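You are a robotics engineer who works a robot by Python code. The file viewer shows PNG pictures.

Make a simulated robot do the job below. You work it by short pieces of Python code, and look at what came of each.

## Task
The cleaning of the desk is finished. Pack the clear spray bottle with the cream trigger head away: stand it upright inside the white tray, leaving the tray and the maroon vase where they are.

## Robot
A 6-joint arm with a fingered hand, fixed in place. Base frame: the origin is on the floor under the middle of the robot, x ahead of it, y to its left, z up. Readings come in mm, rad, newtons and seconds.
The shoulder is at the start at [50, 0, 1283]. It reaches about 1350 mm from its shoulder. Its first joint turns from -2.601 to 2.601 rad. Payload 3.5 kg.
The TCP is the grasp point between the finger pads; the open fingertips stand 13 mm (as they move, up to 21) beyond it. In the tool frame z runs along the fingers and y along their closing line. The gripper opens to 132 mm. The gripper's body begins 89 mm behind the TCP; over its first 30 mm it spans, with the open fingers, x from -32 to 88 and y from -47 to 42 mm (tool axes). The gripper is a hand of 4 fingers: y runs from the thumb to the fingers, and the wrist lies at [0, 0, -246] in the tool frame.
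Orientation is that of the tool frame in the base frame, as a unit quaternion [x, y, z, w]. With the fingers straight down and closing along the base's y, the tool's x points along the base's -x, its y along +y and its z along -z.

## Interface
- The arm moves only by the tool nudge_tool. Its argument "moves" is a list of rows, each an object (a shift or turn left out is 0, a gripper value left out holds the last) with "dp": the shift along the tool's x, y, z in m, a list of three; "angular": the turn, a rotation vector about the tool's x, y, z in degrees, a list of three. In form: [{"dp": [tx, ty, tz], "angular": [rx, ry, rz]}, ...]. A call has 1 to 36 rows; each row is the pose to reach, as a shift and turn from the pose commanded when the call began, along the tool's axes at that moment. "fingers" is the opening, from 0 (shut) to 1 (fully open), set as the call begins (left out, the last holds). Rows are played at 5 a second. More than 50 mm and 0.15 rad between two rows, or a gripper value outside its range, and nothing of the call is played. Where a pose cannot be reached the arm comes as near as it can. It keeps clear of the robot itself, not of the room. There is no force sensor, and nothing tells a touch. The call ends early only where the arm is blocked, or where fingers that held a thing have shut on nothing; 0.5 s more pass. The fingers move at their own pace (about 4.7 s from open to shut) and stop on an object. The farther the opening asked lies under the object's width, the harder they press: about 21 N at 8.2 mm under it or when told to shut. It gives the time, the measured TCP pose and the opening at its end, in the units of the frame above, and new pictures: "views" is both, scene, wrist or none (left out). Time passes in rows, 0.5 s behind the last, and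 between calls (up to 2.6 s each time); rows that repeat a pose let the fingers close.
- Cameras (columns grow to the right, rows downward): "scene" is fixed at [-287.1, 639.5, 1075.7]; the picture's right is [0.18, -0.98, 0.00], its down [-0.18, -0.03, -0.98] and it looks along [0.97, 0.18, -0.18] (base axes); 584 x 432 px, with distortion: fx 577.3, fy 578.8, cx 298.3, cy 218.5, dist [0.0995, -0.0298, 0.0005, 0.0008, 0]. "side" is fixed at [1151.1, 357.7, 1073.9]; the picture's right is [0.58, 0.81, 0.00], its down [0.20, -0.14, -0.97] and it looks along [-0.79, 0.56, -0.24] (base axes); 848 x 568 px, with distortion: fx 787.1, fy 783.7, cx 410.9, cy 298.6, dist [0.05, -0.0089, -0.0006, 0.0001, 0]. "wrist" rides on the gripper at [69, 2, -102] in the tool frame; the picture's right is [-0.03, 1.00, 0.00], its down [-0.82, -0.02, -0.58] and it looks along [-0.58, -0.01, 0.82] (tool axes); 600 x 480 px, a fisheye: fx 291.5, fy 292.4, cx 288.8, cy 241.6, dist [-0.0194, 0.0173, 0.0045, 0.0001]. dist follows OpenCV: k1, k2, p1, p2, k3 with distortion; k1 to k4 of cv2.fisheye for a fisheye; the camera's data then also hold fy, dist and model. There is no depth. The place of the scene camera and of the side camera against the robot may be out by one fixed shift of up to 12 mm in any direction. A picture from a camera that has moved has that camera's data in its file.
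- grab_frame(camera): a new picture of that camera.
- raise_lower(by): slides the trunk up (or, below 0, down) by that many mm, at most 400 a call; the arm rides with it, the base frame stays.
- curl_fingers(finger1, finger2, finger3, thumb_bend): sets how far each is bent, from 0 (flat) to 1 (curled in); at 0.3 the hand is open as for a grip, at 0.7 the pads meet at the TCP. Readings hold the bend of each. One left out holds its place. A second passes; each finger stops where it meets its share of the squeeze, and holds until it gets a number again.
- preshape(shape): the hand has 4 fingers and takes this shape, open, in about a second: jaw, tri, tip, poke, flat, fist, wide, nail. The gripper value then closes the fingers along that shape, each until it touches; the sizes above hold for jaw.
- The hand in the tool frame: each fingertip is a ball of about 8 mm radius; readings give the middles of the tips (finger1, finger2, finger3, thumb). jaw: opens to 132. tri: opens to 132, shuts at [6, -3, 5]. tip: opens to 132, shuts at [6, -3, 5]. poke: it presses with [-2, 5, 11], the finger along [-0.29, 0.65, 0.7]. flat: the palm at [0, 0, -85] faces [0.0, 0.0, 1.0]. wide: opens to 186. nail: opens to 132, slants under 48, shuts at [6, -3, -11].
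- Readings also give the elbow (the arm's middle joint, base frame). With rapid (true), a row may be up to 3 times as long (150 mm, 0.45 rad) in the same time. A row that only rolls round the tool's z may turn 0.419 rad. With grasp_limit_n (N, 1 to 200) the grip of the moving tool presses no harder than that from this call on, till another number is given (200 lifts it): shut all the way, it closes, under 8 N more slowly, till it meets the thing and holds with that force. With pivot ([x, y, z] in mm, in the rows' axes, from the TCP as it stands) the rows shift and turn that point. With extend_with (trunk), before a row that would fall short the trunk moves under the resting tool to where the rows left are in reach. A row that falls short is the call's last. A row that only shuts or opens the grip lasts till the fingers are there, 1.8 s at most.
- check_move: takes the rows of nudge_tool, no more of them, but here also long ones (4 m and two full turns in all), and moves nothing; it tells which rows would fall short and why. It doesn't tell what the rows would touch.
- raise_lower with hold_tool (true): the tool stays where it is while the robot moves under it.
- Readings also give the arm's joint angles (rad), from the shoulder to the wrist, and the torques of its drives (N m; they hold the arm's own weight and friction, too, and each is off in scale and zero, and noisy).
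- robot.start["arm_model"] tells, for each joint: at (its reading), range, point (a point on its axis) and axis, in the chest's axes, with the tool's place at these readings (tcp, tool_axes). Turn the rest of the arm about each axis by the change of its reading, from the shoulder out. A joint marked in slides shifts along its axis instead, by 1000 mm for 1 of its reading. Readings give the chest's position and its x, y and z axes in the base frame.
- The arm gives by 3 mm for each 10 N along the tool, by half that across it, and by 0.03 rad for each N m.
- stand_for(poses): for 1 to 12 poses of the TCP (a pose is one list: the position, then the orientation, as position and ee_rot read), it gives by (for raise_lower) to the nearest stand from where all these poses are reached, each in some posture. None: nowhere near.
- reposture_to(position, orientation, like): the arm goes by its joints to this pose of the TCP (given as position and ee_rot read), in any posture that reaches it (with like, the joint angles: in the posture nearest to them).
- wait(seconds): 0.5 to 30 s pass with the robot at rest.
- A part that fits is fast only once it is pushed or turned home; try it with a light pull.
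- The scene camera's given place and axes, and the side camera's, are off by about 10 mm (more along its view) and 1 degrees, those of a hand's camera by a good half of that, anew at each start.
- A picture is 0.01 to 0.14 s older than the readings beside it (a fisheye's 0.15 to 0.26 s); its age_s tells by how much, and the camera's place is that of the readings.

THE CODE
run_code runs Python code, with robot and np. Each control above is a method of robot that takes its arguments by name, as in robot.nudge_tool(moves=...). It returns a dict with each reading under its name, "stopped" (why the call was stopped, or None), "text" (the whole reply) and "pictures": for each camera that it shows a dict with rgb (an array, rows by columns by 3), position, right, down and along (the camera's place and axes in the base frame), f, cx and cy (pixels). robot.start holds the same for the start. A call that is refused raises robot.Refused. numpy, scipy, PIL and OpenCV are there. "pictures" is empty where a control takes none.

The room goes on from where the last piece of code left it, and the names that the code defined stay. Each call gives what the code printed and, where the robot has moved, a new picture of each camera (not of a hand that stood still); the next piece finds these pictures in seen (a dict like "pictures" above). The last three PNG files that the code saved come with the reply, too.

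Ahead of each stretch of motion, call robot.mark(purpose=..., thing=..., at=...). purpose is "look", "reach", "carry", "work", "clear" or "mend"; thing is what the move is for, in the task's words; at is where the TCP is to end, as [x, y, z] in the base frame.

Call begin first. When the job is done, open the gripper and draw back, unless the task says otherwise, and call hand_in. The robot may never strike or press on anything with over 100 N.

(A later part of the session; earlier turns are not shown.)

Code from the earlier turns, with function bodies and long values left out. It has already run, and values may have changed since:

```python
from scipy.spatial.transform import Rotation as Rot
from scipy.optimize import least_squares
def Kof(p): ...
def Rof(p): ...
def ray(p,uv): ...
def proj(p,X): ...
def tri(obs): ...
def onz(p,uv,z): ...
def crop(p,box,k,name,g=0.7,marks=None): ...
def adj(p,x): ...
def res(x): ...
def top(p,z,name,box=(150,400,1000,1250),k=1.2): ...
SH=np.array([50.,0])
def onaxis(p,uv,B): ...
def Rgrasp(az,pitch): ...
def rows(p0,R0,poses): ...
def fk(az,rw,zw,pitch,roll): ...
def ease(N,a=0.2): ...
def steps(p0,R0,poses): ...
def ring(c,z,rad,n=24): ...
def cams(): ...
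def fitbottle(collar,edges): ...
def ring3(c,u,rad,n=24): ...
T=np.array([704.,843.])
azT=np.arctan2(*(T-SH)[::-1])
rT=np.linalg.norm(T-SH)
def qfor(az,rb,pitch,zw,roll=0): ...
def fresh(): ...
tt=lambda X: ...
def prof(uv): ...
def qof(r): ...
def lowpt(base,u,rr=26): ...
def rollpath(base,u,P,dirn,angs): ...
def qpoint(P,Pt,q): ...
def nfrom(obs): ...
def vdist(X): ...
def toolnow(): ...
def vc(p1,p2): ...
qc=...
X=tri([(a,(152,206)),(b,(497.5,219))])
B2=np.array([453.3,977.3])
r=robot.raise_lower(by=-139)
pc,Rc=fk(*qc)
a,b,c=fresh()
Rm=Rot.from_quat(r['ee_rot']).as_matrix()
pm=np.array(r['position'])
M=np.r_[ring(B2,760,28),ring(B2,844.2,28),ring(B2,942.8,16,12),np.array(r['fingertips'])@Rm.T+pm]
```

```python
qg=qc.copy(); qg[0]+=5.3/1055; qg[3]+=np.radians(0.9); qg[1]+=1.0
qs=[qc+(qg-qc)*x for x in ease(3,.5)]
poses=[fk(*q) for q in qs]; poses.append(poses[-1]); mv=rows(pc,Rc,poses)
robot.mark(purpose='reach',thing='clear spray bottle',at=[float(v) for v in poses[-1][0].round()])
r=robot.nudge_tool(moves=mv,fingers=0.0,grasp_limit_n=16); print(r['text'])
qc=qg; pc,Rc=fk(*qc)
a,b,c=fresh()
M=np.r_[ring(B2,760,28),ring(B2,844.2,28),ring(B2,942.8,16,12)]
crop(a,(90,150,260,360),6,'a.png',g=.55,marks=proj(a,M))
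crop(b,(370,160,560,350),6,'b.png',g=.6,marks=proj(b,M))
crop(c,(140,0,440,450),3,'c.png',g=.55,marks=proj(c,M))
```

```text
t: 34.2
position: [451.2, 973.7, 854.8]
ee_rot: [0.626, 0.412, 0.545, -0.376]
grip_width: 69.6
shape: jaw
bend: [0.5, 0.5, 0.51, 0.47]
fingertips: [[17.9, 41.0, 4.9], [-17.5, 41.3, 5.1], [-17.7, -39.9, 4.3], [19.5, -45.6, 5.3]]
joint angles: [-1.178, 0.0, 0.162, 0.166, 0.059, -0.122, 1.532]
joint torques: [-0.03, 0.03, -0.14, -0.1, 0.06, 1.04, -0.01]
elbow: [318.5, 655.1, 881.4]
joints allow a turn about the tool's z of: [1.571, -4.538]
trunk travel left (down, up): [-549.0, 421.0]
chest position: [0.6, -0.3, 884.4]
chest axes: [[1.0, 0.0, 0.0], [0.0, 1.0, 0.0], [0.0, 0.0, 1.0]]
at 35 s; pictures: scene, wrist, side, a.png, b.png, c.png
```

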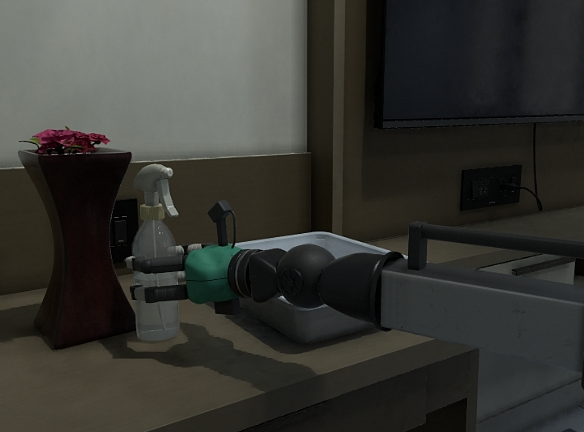

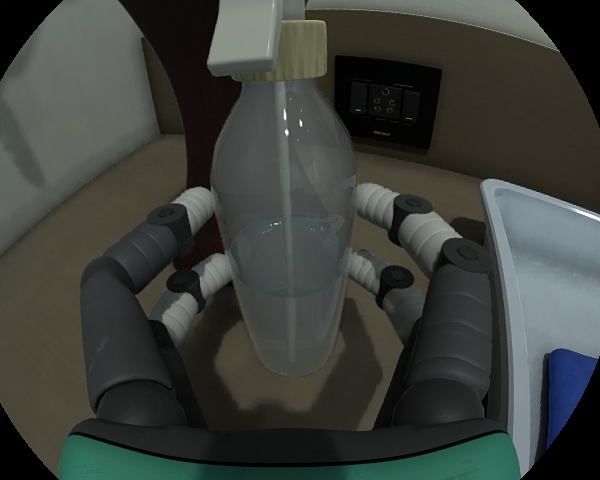

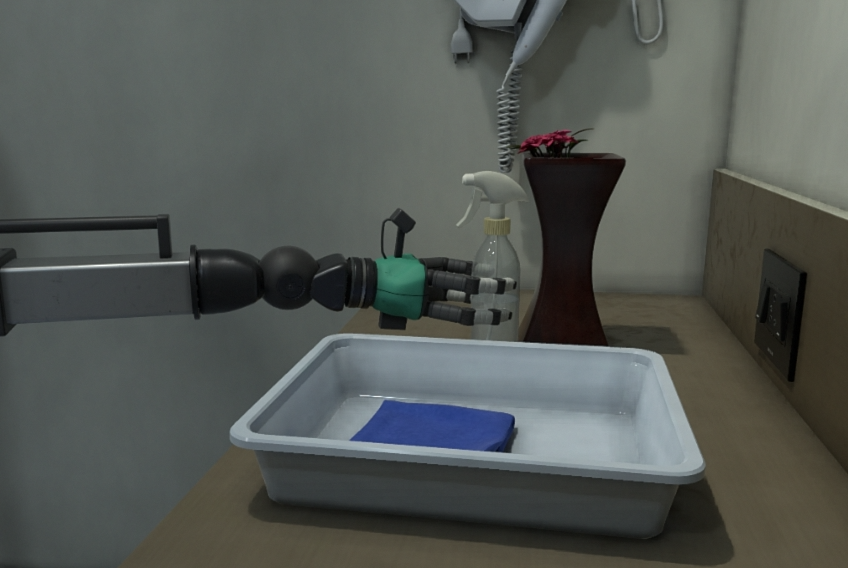

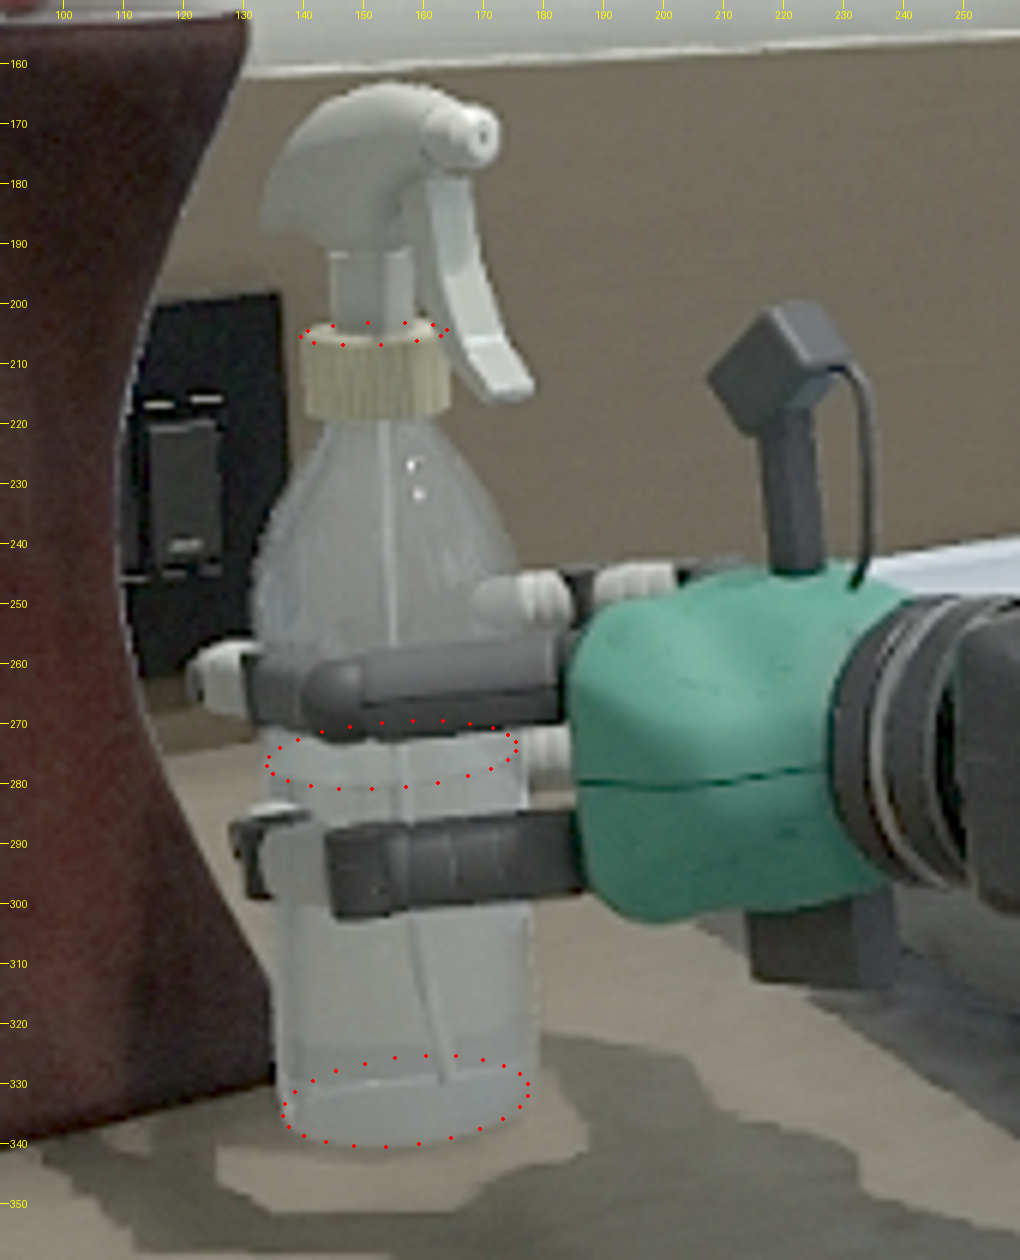

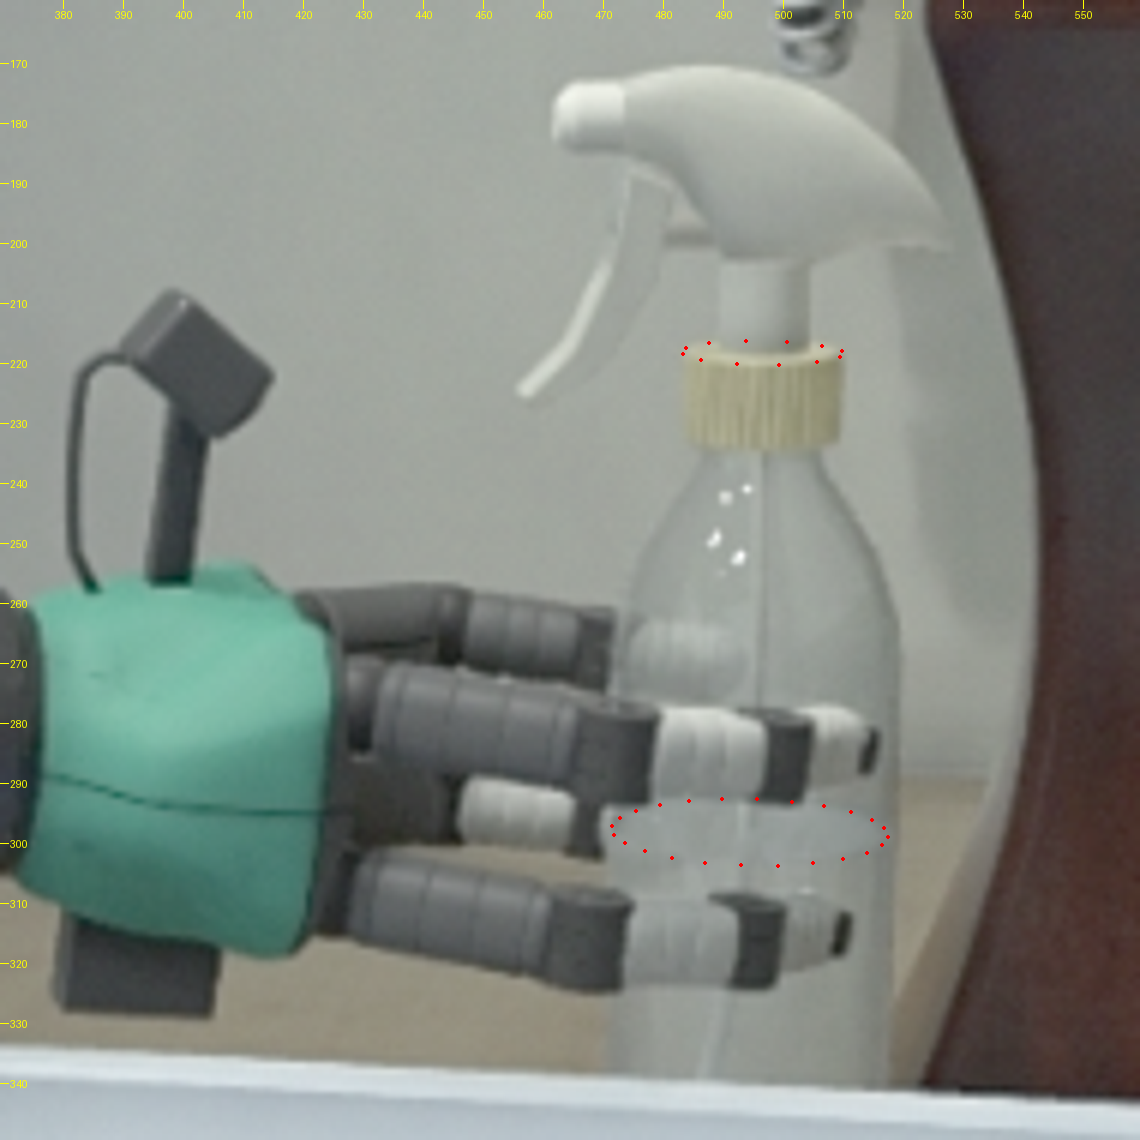

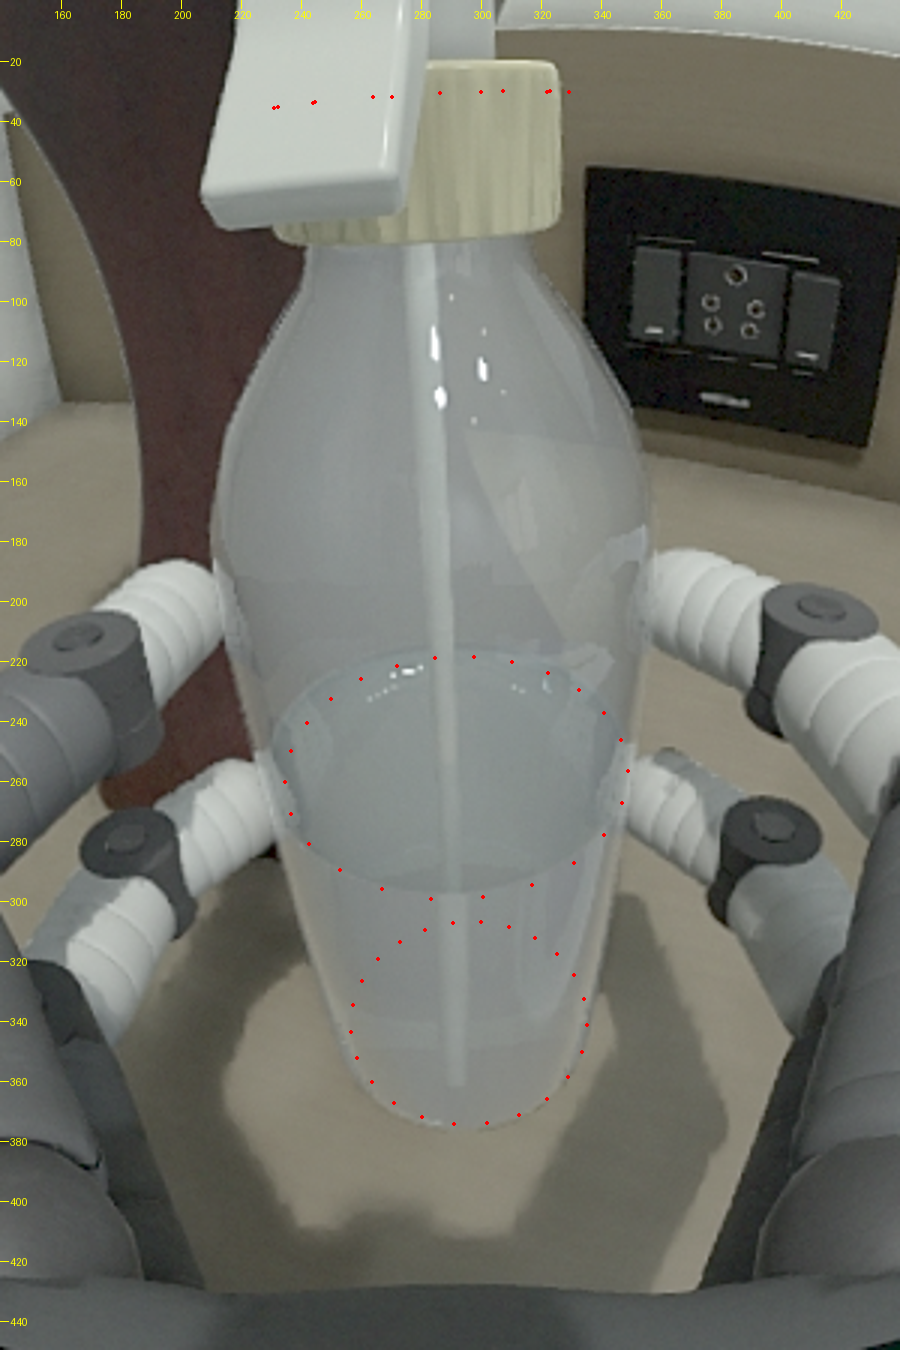

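```python
r=robot.wait(seconds=1.2); print(r['text'])
a,b,c=fresh(); S12=(a,b,c); r12=r
crop(b,(370,160,560,350),6,'b.png',g=.6,marks=proj(b,M))
crop(c,(140,0,440,450),3,'c.png',g=.55,marks=proj(c,M))
```

```text
t: 35.9
position: [451.4, 973.8, 854.8]
ee_rot: [0.626, 0.412, 0.545, -0.377]
grip_width: 52.7
shape: jaw
bend: [0.55, 0.54, 0.55, 0.53]
fingertips: [[17.5, 33.3, 5.2], [-17.7, 33.9, 4.7], [-17.9, -32.5, 5.1], [18.5, -34.3, 5.0]]
joint angles: [-1.178, 0.0, 0.162, 0.166, 0.058, -0.122, 1.534]
joint torques: [-0.22, 0.03, -0.29, -0.29, 0.08, 1.09, -0.04]
elbow: [318.5, 655.1, 881.4]
trunk travel left (down, up): [-549.0, 421.0]
chest position: [0.6, -0.3, 884.4]
chest axes: [[1.0, 0.0, 0.0], [0.0, 1.0, 0.0], [0.0, 0.0, 1.0]]
at 36 s; pictures: scene, wrist, side, b.png, c.png
```

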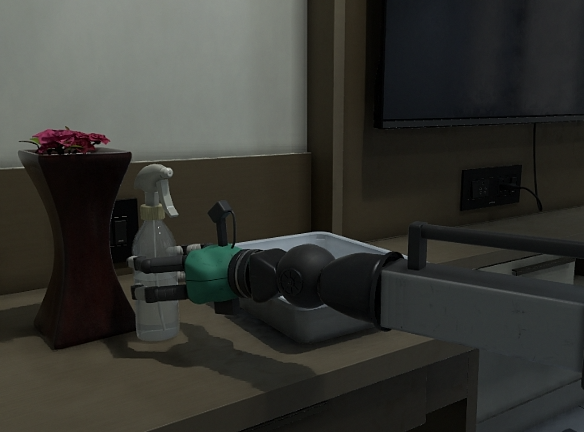

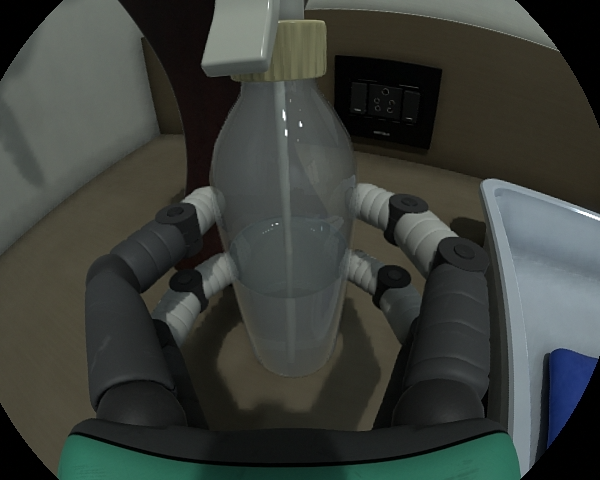

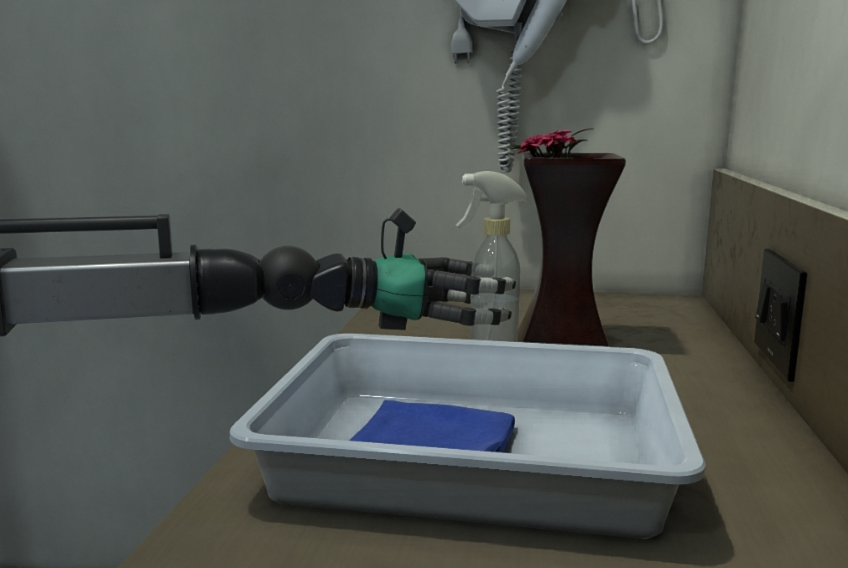

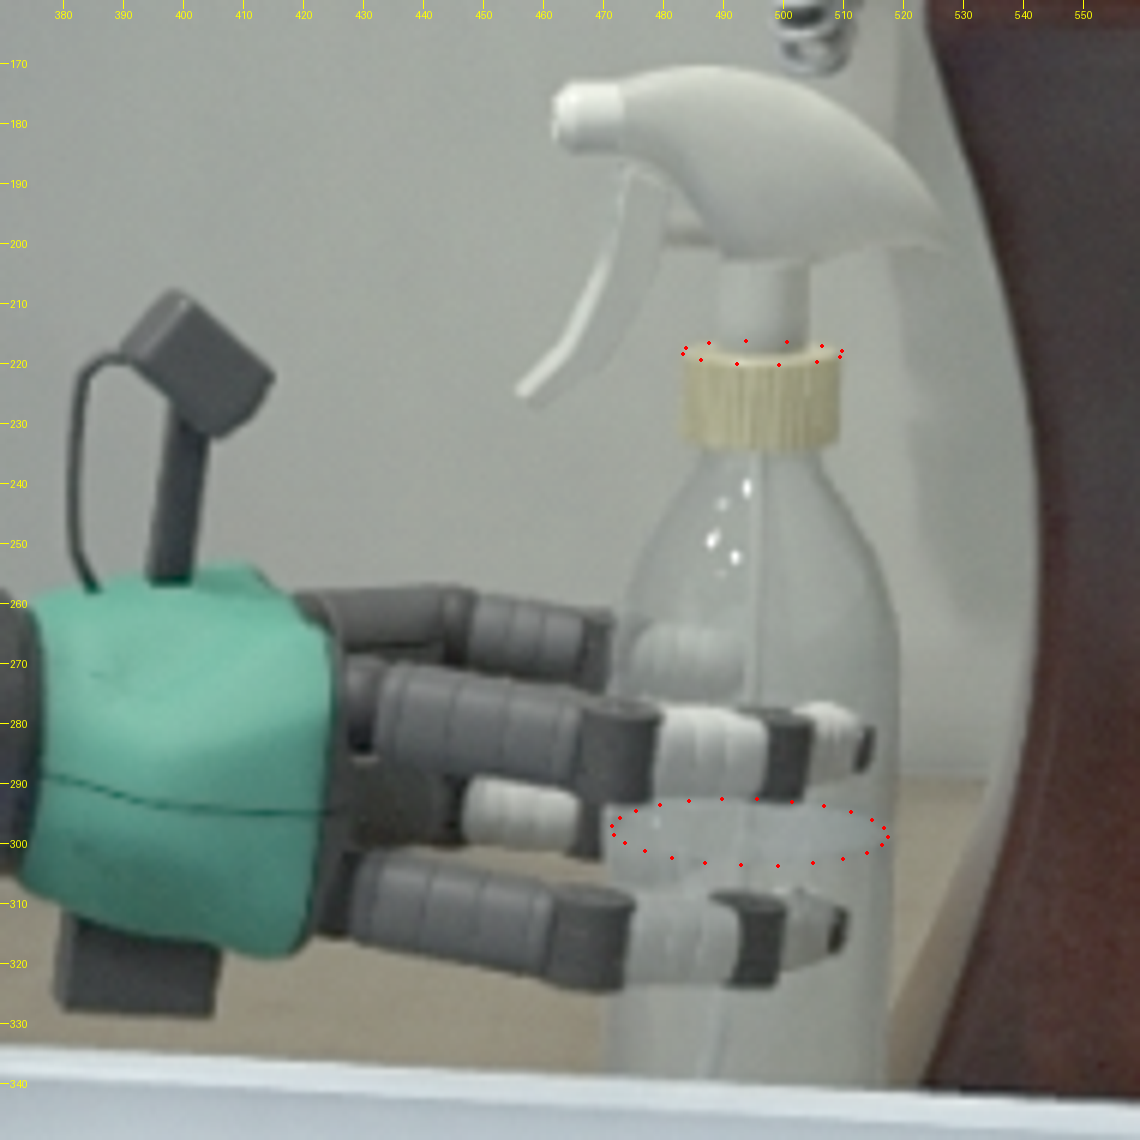

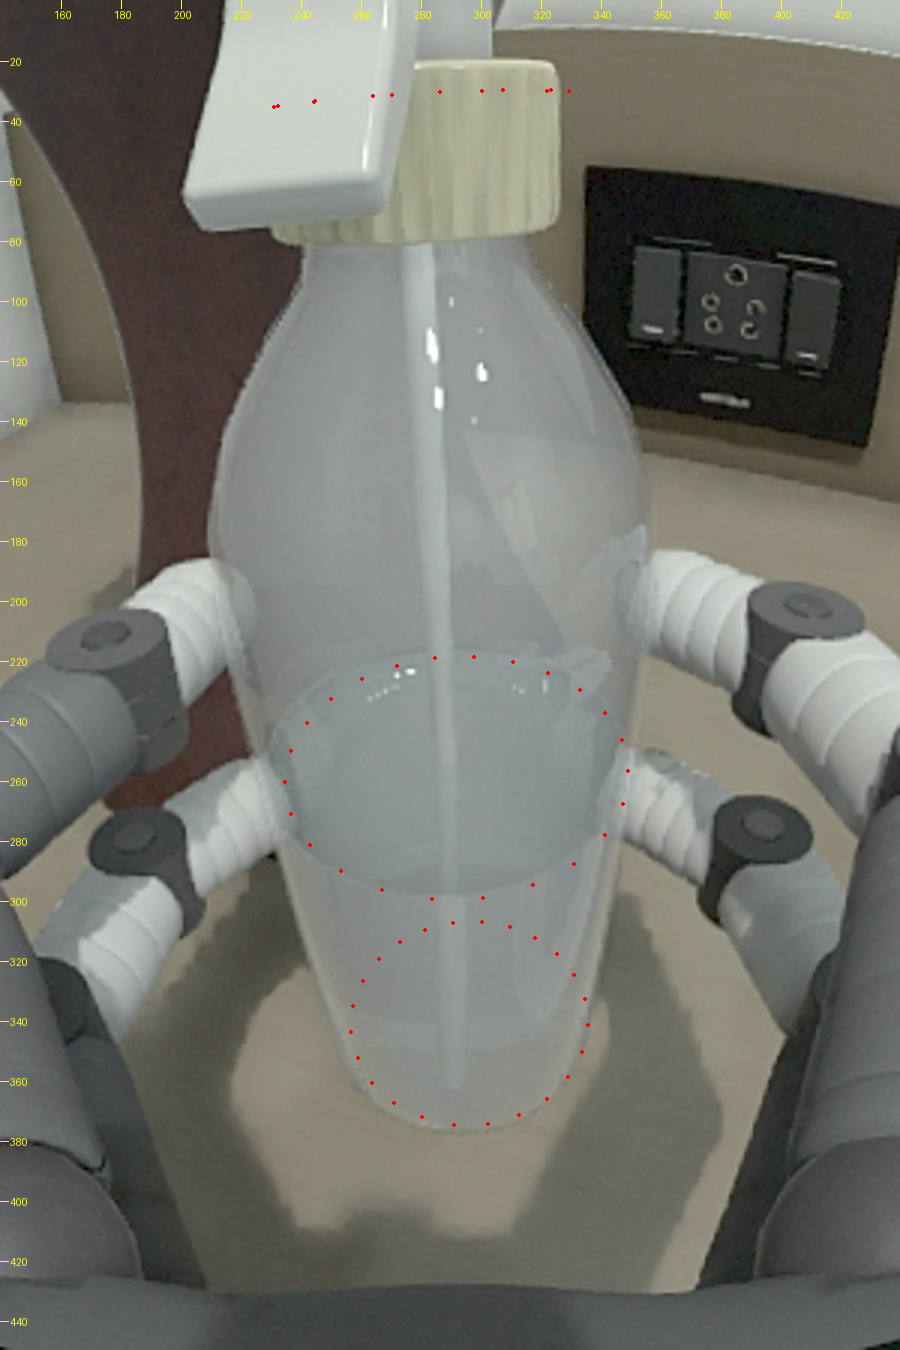

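```python
pit=qc[3]; zgrasp=qc[2]
base_t=Rot.from_quat(r['ee_rot']).as_matrix().T@(np.r_[B2,759]-np.array(r['position'])); print(base_t)
e1=np.r_[ease(4,.5),np.ones(4)]; e2=np.r_[0,ease(7,.4)]
qs=[qc+np.array([0,-45*y,0,-np.radians(1.8)*x,0]) for x,y in zip(e1,e2)]
poses=[fk(*q) for q in qs]; mv=rows(pc,Rc,poses)
t=robot.check_move(moves=mv)['text']; print(t)
if t.startswith('every row'):
    robot.mark(purpose='carry',thing='clear spray bottle',at=[float(v) for v in poses[-1][0].round()])
    r=robot.nudge_tool(moves=mv); print(r['text'],poses[-1][0])
    qc=qs[-1].copy(); pc,Rc=fk(*qc)
    a,b,c=fresh()
    crop(c,(140,0,440,450),3,'c.png',g=.55,marks=proj(S12[2],M))
```

```text
[-94.56    2.635  15.65 ]
every row is in reach
fingertips at the last pose, as now bent (base frame): [[468.0, 926.0, 878.0], [467.0, 923.0, 843.0], [405.0, 948.0, 844.0], [406.0, 952.0, 881.0]]
t: 37.8
position: [435.8, 932.4, 862.0]
ee_rot: [0.616, 0.406, 0.555, -0.383]
grip_width: 52.7
shape: jaw
bend: [0.55, 0.54, 0.55, 0.53]
fingertips: [[17.5, 33.3, 5.2], [-17.7, 33.9, 4.7], [-17.9, -32.5, 5.1], [18.5, -34.3, 5.0]]
joint angles: [-1.176, 0.0, 0.14, 0.143, 0.087, -0.091, 1.504]
joint torques: [0.19, 0.01, 0.33, 0.43, 0.11, 1.71, -0.02]
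elbow: [306.0, 614.3, 884.6]
joints allow a turn about the tool's z of: [1.571, -4.712]
trunk travel left (down, up): [-549.0, 421.0]
chest position: [0.7, -0.2, 884.4]
chest axes: [[1.0, 0.0, -0.0001], [0.0, 1.0, -0.0002], [0.0001, 0.0002, 1.0]] [435.562 934.524 862.391]
at 38 s; pictures: scene, wrist, side, c.png
```

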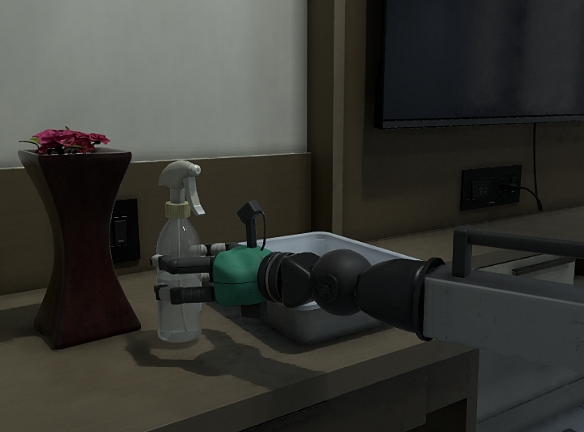

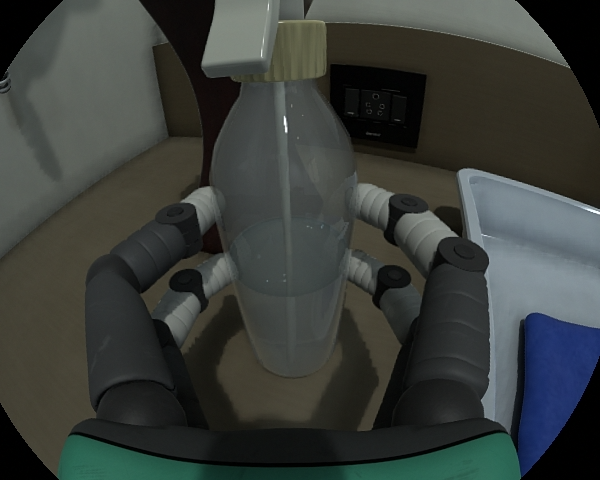

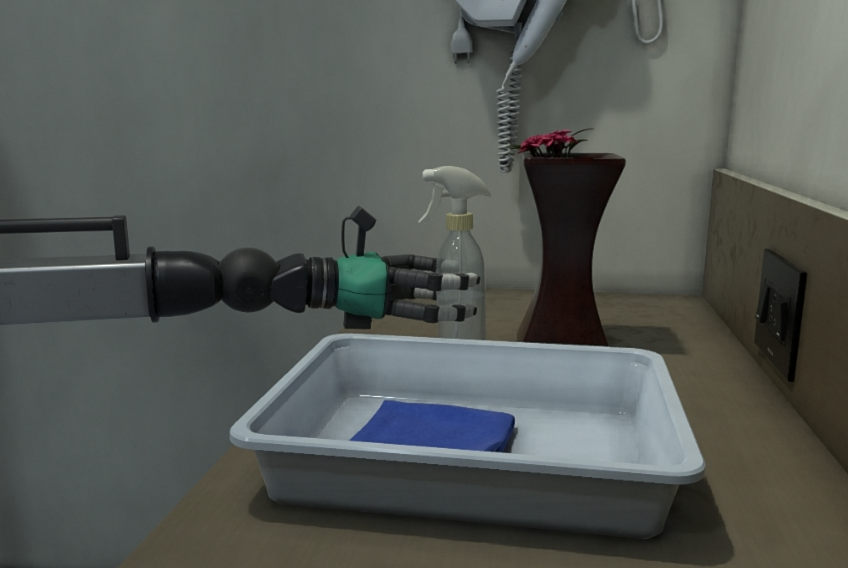

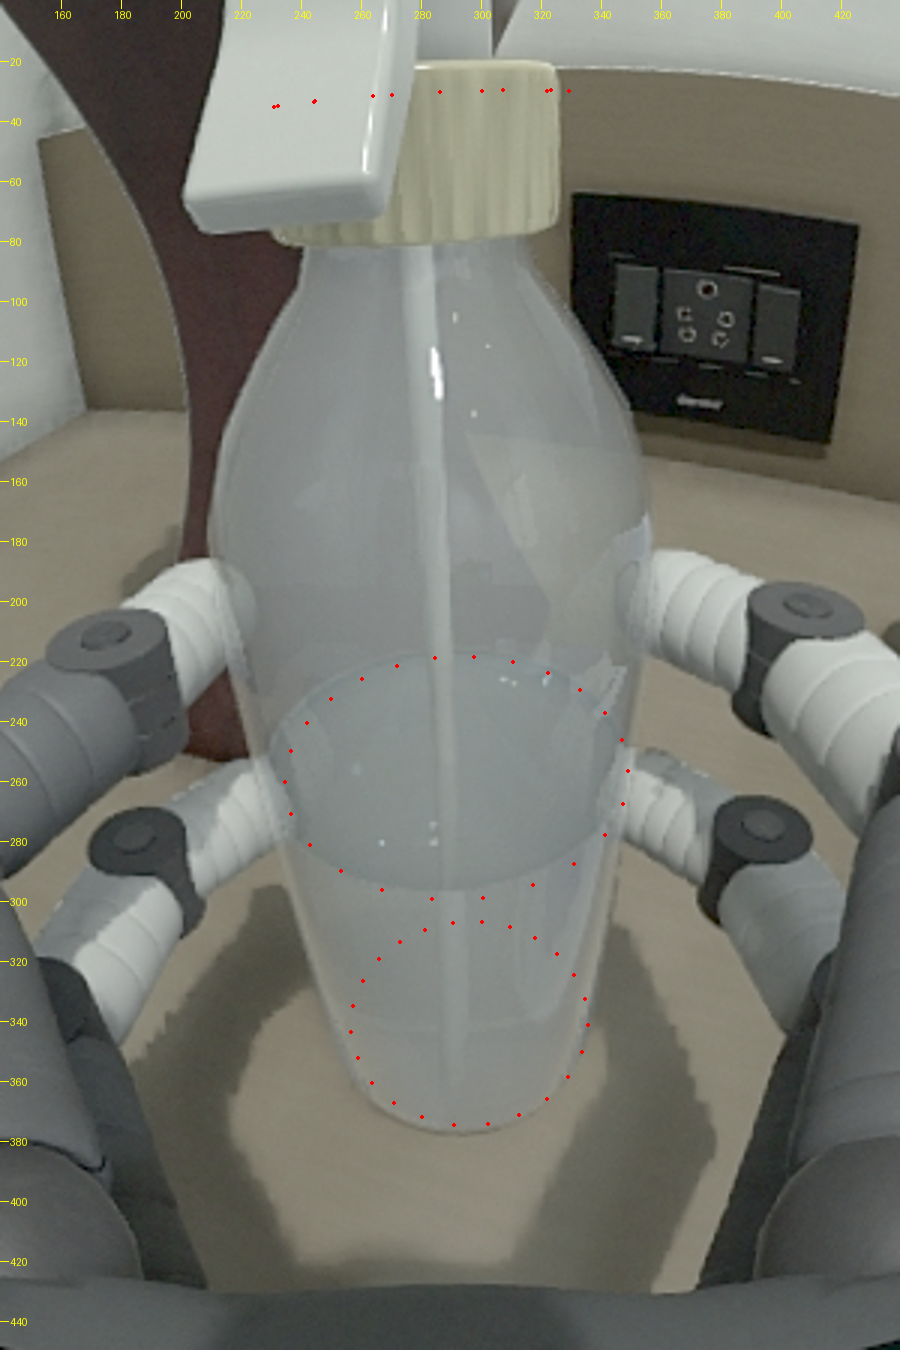

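```python
robot.mark(purpose='carry',thing='clear spray bottle',at=[700,841,950])
r=robot.raise_lower(by=95); print(r['position'],r['grip_width'],r['fingertips'])
qc[2]+=95; pc,Rc=fk(*qc)
if r['stopped'] is None and r['grip_width']>51:
    b0=pc+Rc@base_t; rb0=np.linalg.norm(b0[:2]-SH)
    e=ease(17,.35)
    qs=[qfor(qc[0]+(azT+0.003-qc[0])*x,rb0+(rT+1-rb0)*x**2,qc[3]+(pit-qc[3])*x,qc[2]) for x in e]
    poses=[fk(*q) for q in qs]; mv=rows(pc,Rc,poses); print(steps(pc,Rc,poses))
    t=robot.check_move(moves=mv)['text']; print(t)
    if t.startswith('every row'):
        r=robot.nudge_tool(moves=mv); print(r['text'],poses[-1][0])
        qc=qs[-1].copy(); pc,Rc=fk(*qc)
        a,b,c=fresh()
        Rm=Rot.from_quat(r['ee_rot']).as_matrix(); pm=np.array(r['position']); bn=pm+Rm@base_t; print(bn)
        M2=np.r_[ring(bn,bn[2]+1,28),ring(bn,761,29),ring(bn,bn[2]+183.8,16,12)]
        crop(a,(180,110,480,350),4,'a.png',g=.7,marks=proj(a,M2))
        crop(b,(330,120,720,480),3,'b.png',g=.7,marks=proj(b,M2))
        crop(c,(90,0,500,450),3,'c.png',g=.7,marks=proj(c,M2))
```

```text
[435.4, 933.3, 956.1] 52.7 [[17.5, 33.3, 5.2], [-17.7, 33.9, 4.7], [-17.9, -32.5, 5.1], [18.5, -34.3, 5.0]]
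(np.float64(25.72708495242174), 0.024194722366374592)
would fall short: row 12 (row 12: the arm can't take that pose from this posture; short by 13.0 mm and 0.017 rad; no clear posture reaches the last pose from here; with extend_with the robot looks for a place from which the rows are in reach)
fingertips at the last pose, as now bent (base frame): [[730.0, 826.0, 959.0], [728.0, 822.0, 923.0], [675.0, 863.0, 925.0], [677.0, 868.0, 961.0]]
at 39 s; pictures: scene, wrist, side
```

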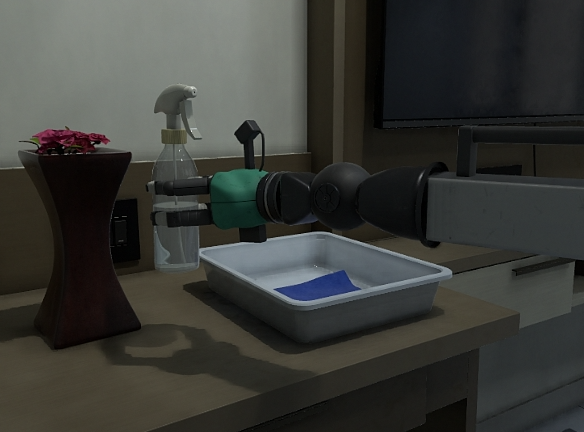

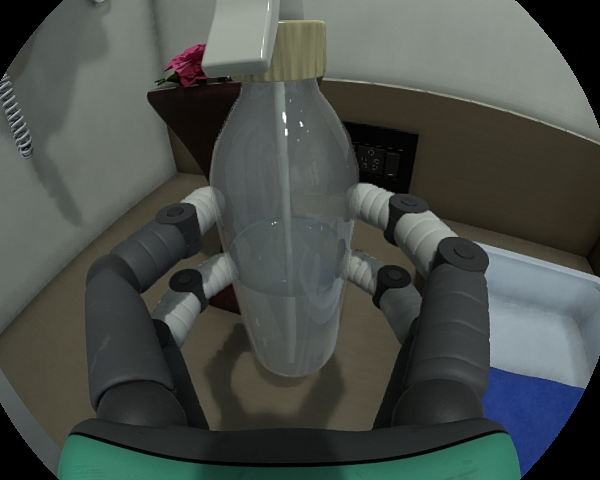

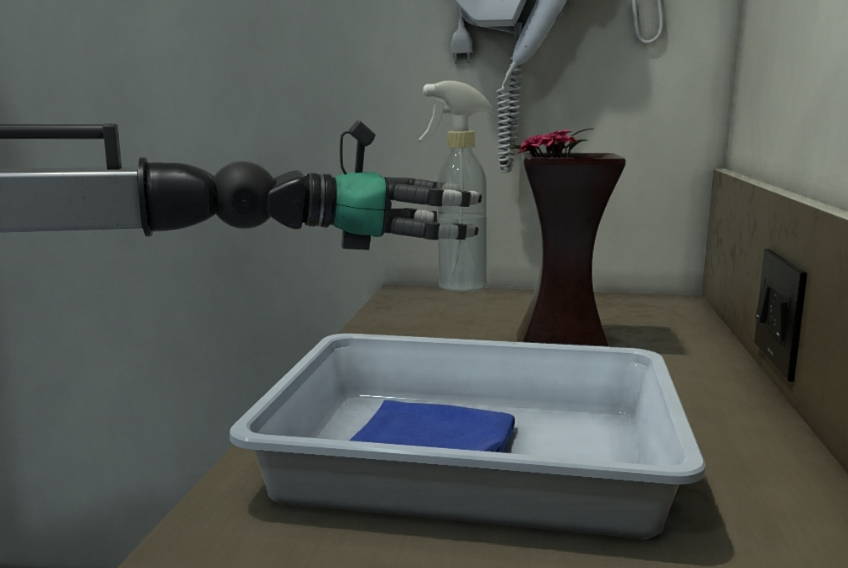

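```python
import re,json
def ftips(dp):
    t=robot.check_move(moves=[{'dp':dp}])['text']
    return np.array(json.loads(re.search(r'base frame\): (\[\[.*?\]\])',t).group(1)))
def cmdpose(r):
    A=np.array([(ftips([1.5*(i==k) for i in range(3)])-ftips([-1.5*(i==k) for i in range(3)])).mean(0)/3000 for k in range(3)]).T
    U,_,V=np.linalg.svd(A);R=U@V
    return ftips([0,0,0]).mean(0)-R@np.mean(r['fingertips'],0),R
pc,Rc=cmdpose(r); print(pc,Rot.from_matrix(Rc).as_quat(),r['position'],r['ee_rot'])
def swing(p,R,daz,dr,dpit):
    W=p-246*R[:,2]; rad=np.r_[W[:2]-SH,0]; rad/=np.linalg.norm(rad)
    R1=Rot.from_rotvec(np.cross([0,0,1],rad)*dpit).as_matrix()@R
    Z=Rot.from_rotvec([0,0,daz]).as_matrix(); S=np.r_[SH,0]
    W1=S+Z@(W+rad*dr-S); R1=Z@R1
    return W1+246*R1[:,2],R1
dp_=np.radians(1.8)
def f(x):
    p,R=swing(pc,Rc,x[0],x[1],dp_); return (p+R@base_t)[:2]-T
x=least_squares(f,[-.26,50]).x; print(x)
poses=[swing(pc,Rc,x[0]*e_,x[1]*e_**2,dp_*e_) for e_ in ease(17,.35)]
mv=rows(pc,Rc,poses); print(steps(pc,Rc,poses))
t=robot.check_move(moves=mv)['text']; print(t)
if t.startswith('every row'):
    robot.mark(purpose='carry',thing='clear spray bottle',at=[float(v) for v in poses[-1][0].round()])
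    r=robot.nudge_tool(moves=mv); print(r['text'],poses[-1][0])
    pc,Rc=poses[-1]
    a,b,c=fresh()
    Rm=Rot.from_quat(r['ee_rot']).as_matrix(); pm=np.array(r['position']); bn=pm+Rm@base_t; print(bn)
    M2=np.r_[ring(bn,bn[2]+1,28),ring(bn,761,29),ring(bn,bn[2]+183.8,16,12)]
    crop(a,(180,110,480,350),4,'a.png',g=.7,marks=proj(a,M2))
    crop(b,(330,100,720,480),3,'b.png',g=.7,marks=proj(b,M2))
    crop(c,(90,0,500,450),3,'c.png',g=.7,marks=proj(c,M2))
```

```text
[435.271 931.92  956.608] [ 0.618  0.405  0.555 -0.383] [435.4, 933.3, 956.1] [0.618, 0.406, 0.555, -0.382]
[-0.267 55.378]
(np.float64(25.927643563183995), 0.024366912327108213)
every row is in reach
fingertips at the last pose, as now bent (base frame): [[732.0, 825.0, 965.0], [730.0, 822.0, 930.0], [677.0, 863.0, 931.0], [679.0, 867.0, 968.0]]
t: 43.1
position: [702.8, 839.4, 946.2]
ee_rot: [0.676, 0.325, 0.589, -0.301]
grip_width: 52.7
shape: jaw
bend: [0.55, 0.54, 0.55, 0.53]
fingertips: [[17.5, 33.3, 5.2], [-17.7, 33.9, 4.7], [-17.9, -32.5, 5.1], [18.5, -34.3, 5.0]]
joint angles: [-0.909, 0.0, 0.168, 0.171, 0.08, -0.124, 1.513]
joint torques: [-0.03, -0.03, -0.38, 0.03, -0.07, 1.7, 0.05]
elbow: [489.6, 566.3, 977.5]
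joints allow a turn about the tool's z of: [1.571, -4.538]
trunk travel left (down, up): [-644.0, 326.0]
chest position: [0.5, 0.6, 978.9]
chest axes: [[1.0, 0.0, -0.0002], [0.0, 1.0, -0.0002], [0.0002, 0.0002, 1.0]] [701.325 840.052 948.924]
[705.307 842.138 850.389]
at 43 s; pictures: scene, wrist, side, a.png, b.png, c.png
```

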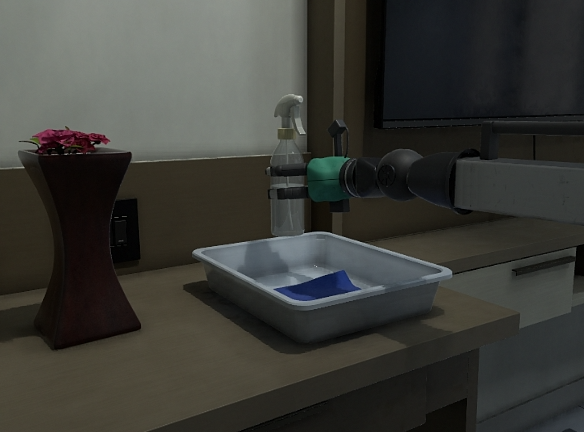

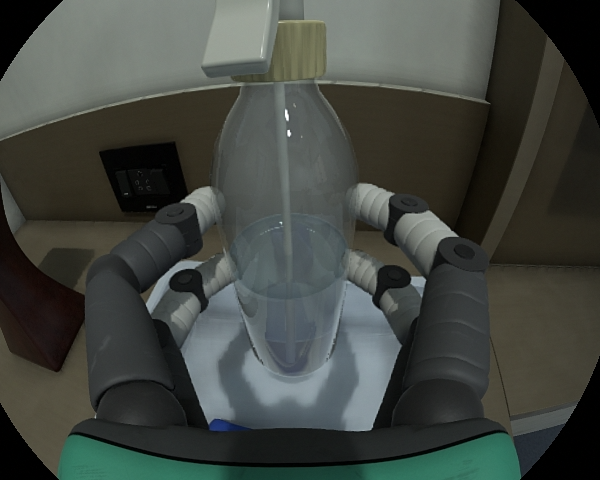

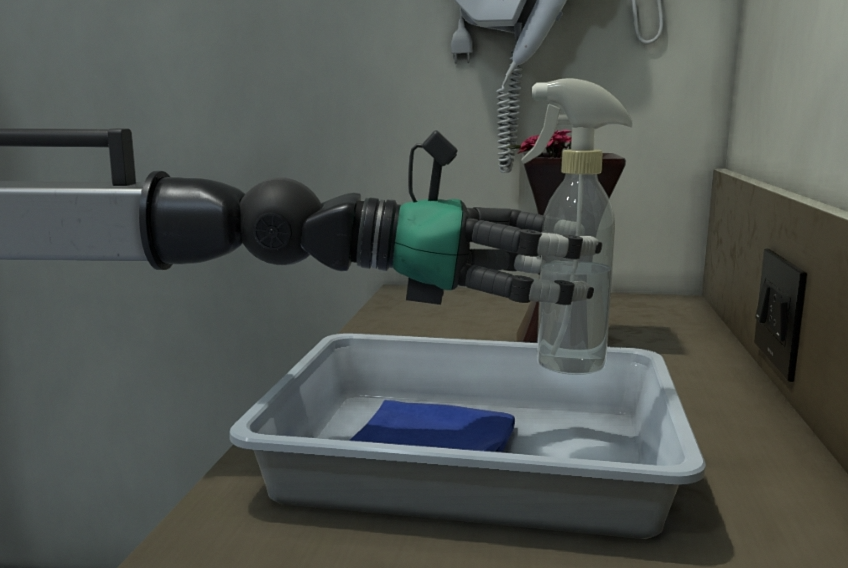

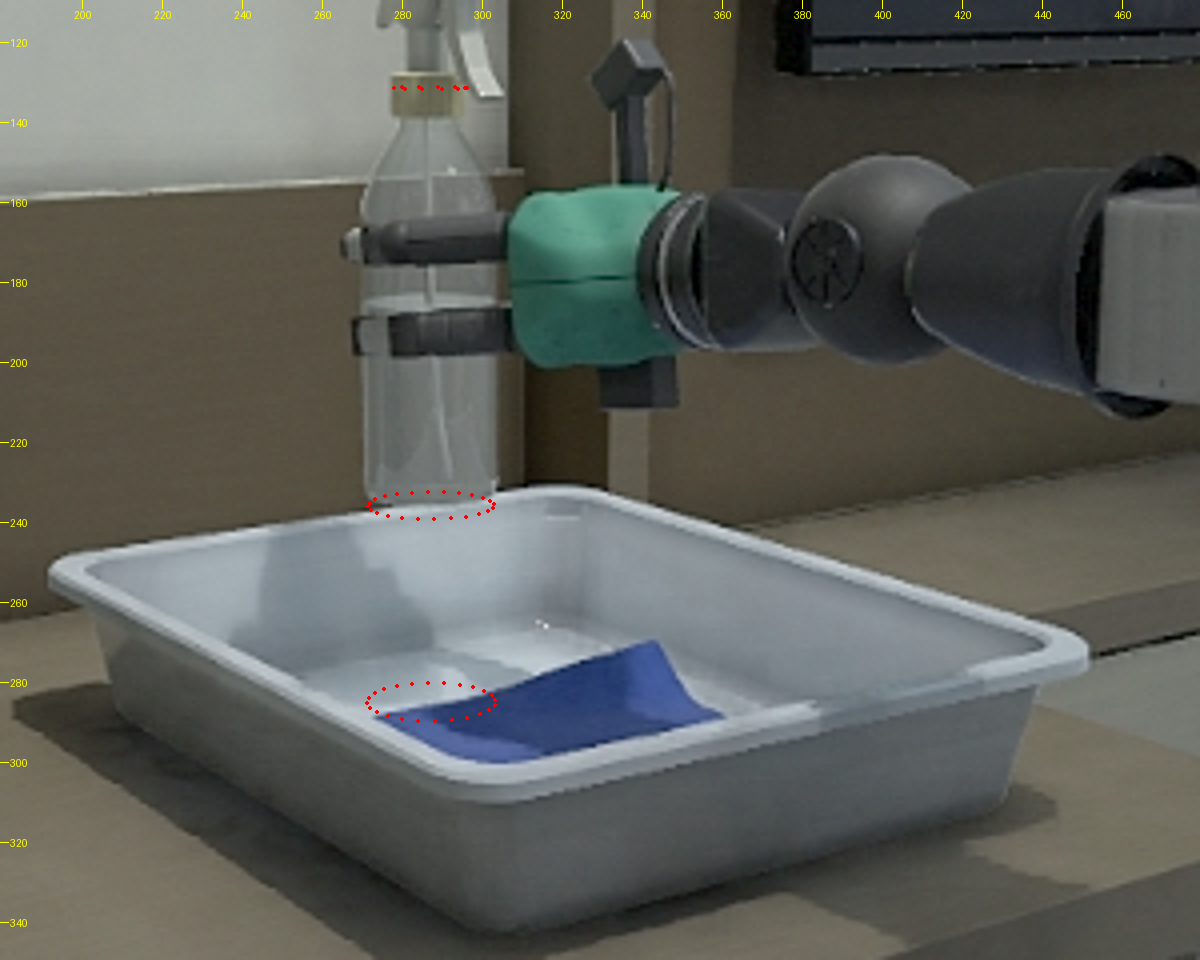

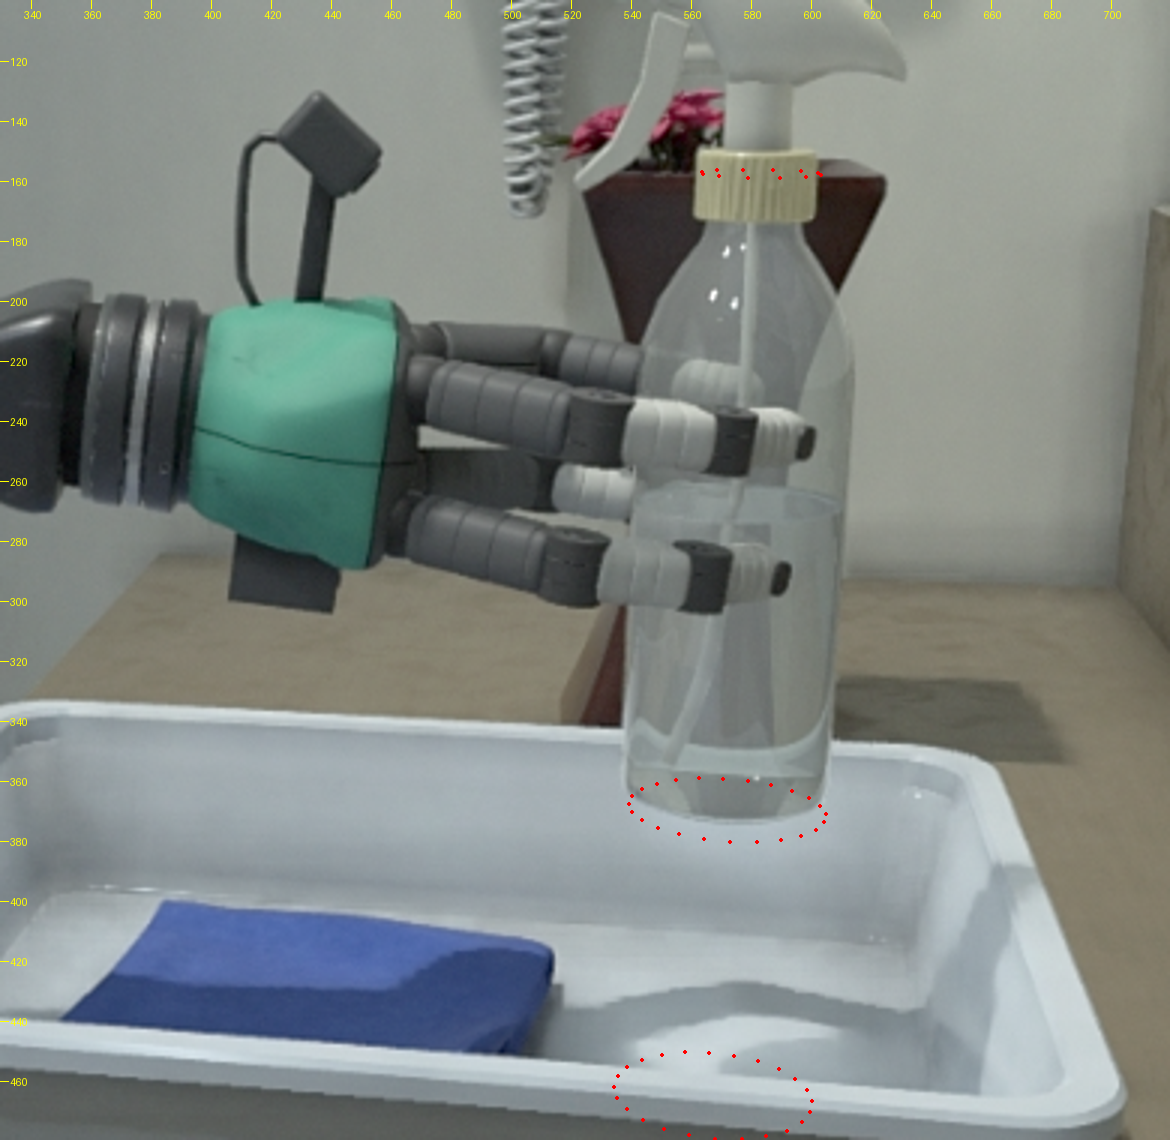

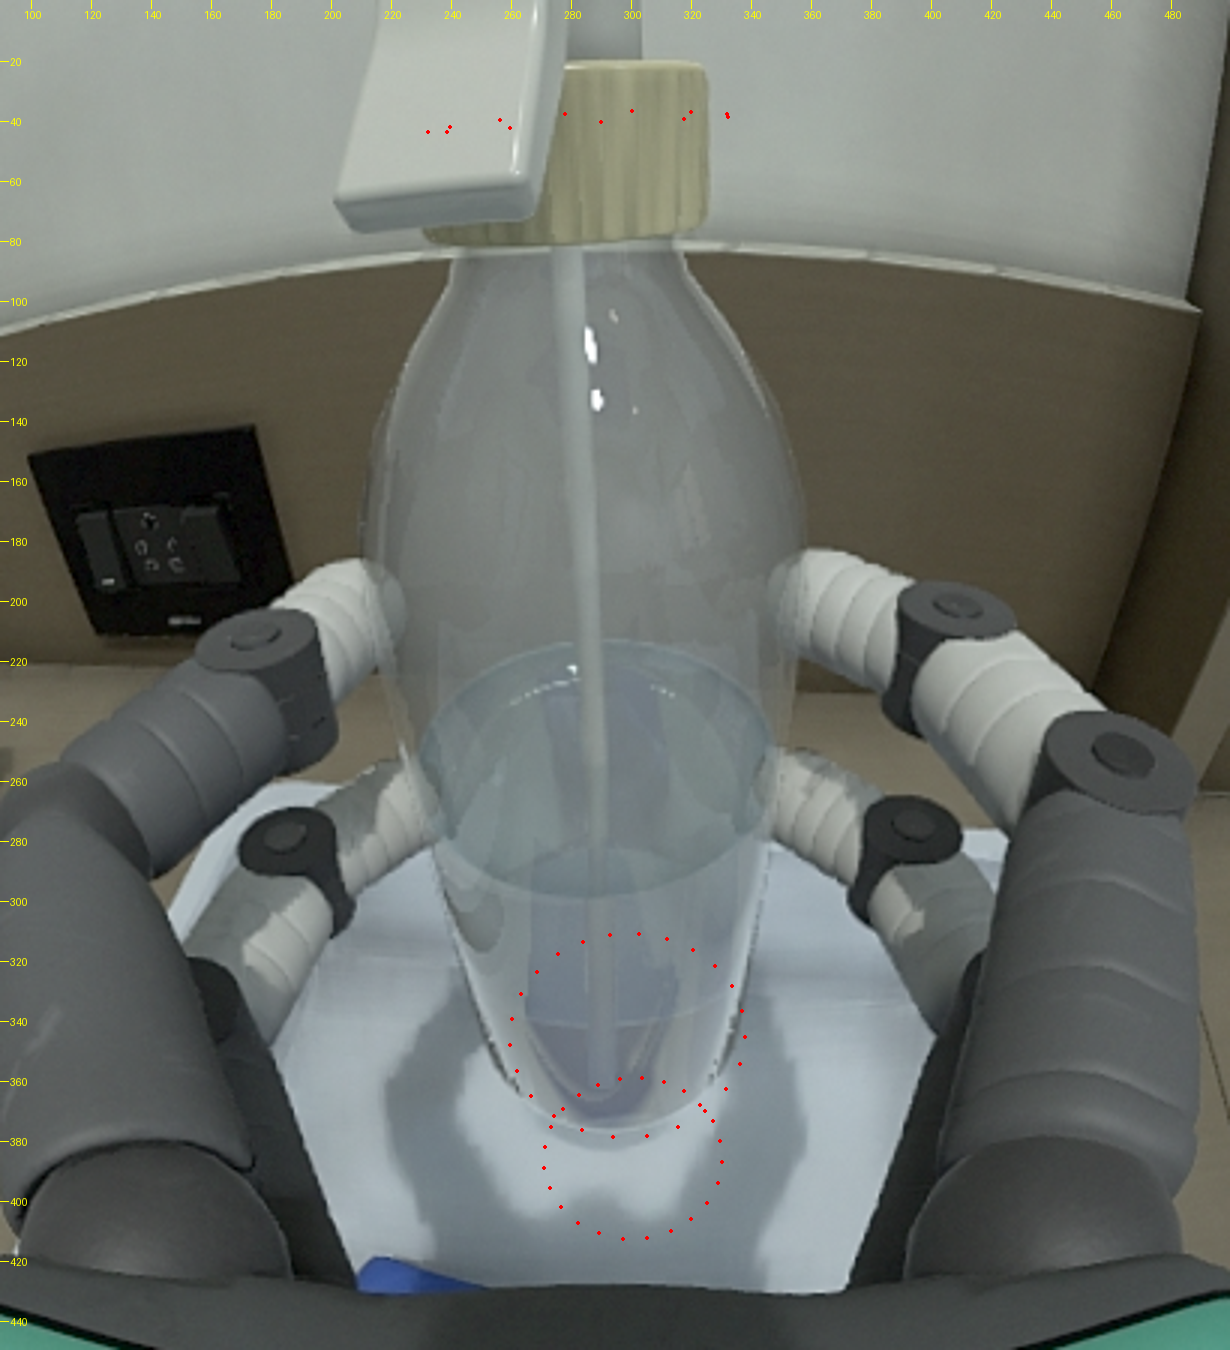

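```python
robot.mark(purpose='carry',thing='clear spray bottle',at=[702,840,857])
r=robot.raise_lower(by=-91.5); print(r['text'])
a,b,c=fresh()
crop(b,(120,180,720,520),2,'b.png',g=.7)
crop(c,(140,0,440,450),3,'c.png',g=.7,marks=proj(S12[2],M))
```

```text
t: 44.7
position: [701.7, 840.6, 857.4]
ee_rot: [0.675, 0.325, 0.591, -0.301]
grip_width: 52.7
shape: jaw
bend: [0.55, 0.54, 0.55, 0.53]
fingertips: [[17.5, 33.3, 5.2], [-17.7, 33.9, 4.7], [-17.9, -32.5, 5.1], [18.5, -34.3, 5.0]]
joint angles: [-0.909, 0.0, 0.168, 0.171, 0.08, -0.122, 1.513]
joint torques: [-0.21, 0.01, 0.07, 0.01, -0.03, 1.34, 0.03]
elbow: [491.6, 567.3, 887.3]
trunk travel left (down, up): [-553.0, 417.0]
chest position: [-1.2, -0.4, 887.2]
chest axes: [[1.0, 0.0, -0.0001], [0.0, 1.0, -0.0001], [0.0001, 0.0001, 1.0]]
at 45 s; pictures: scene, wrist, side, b.png, c.png
```

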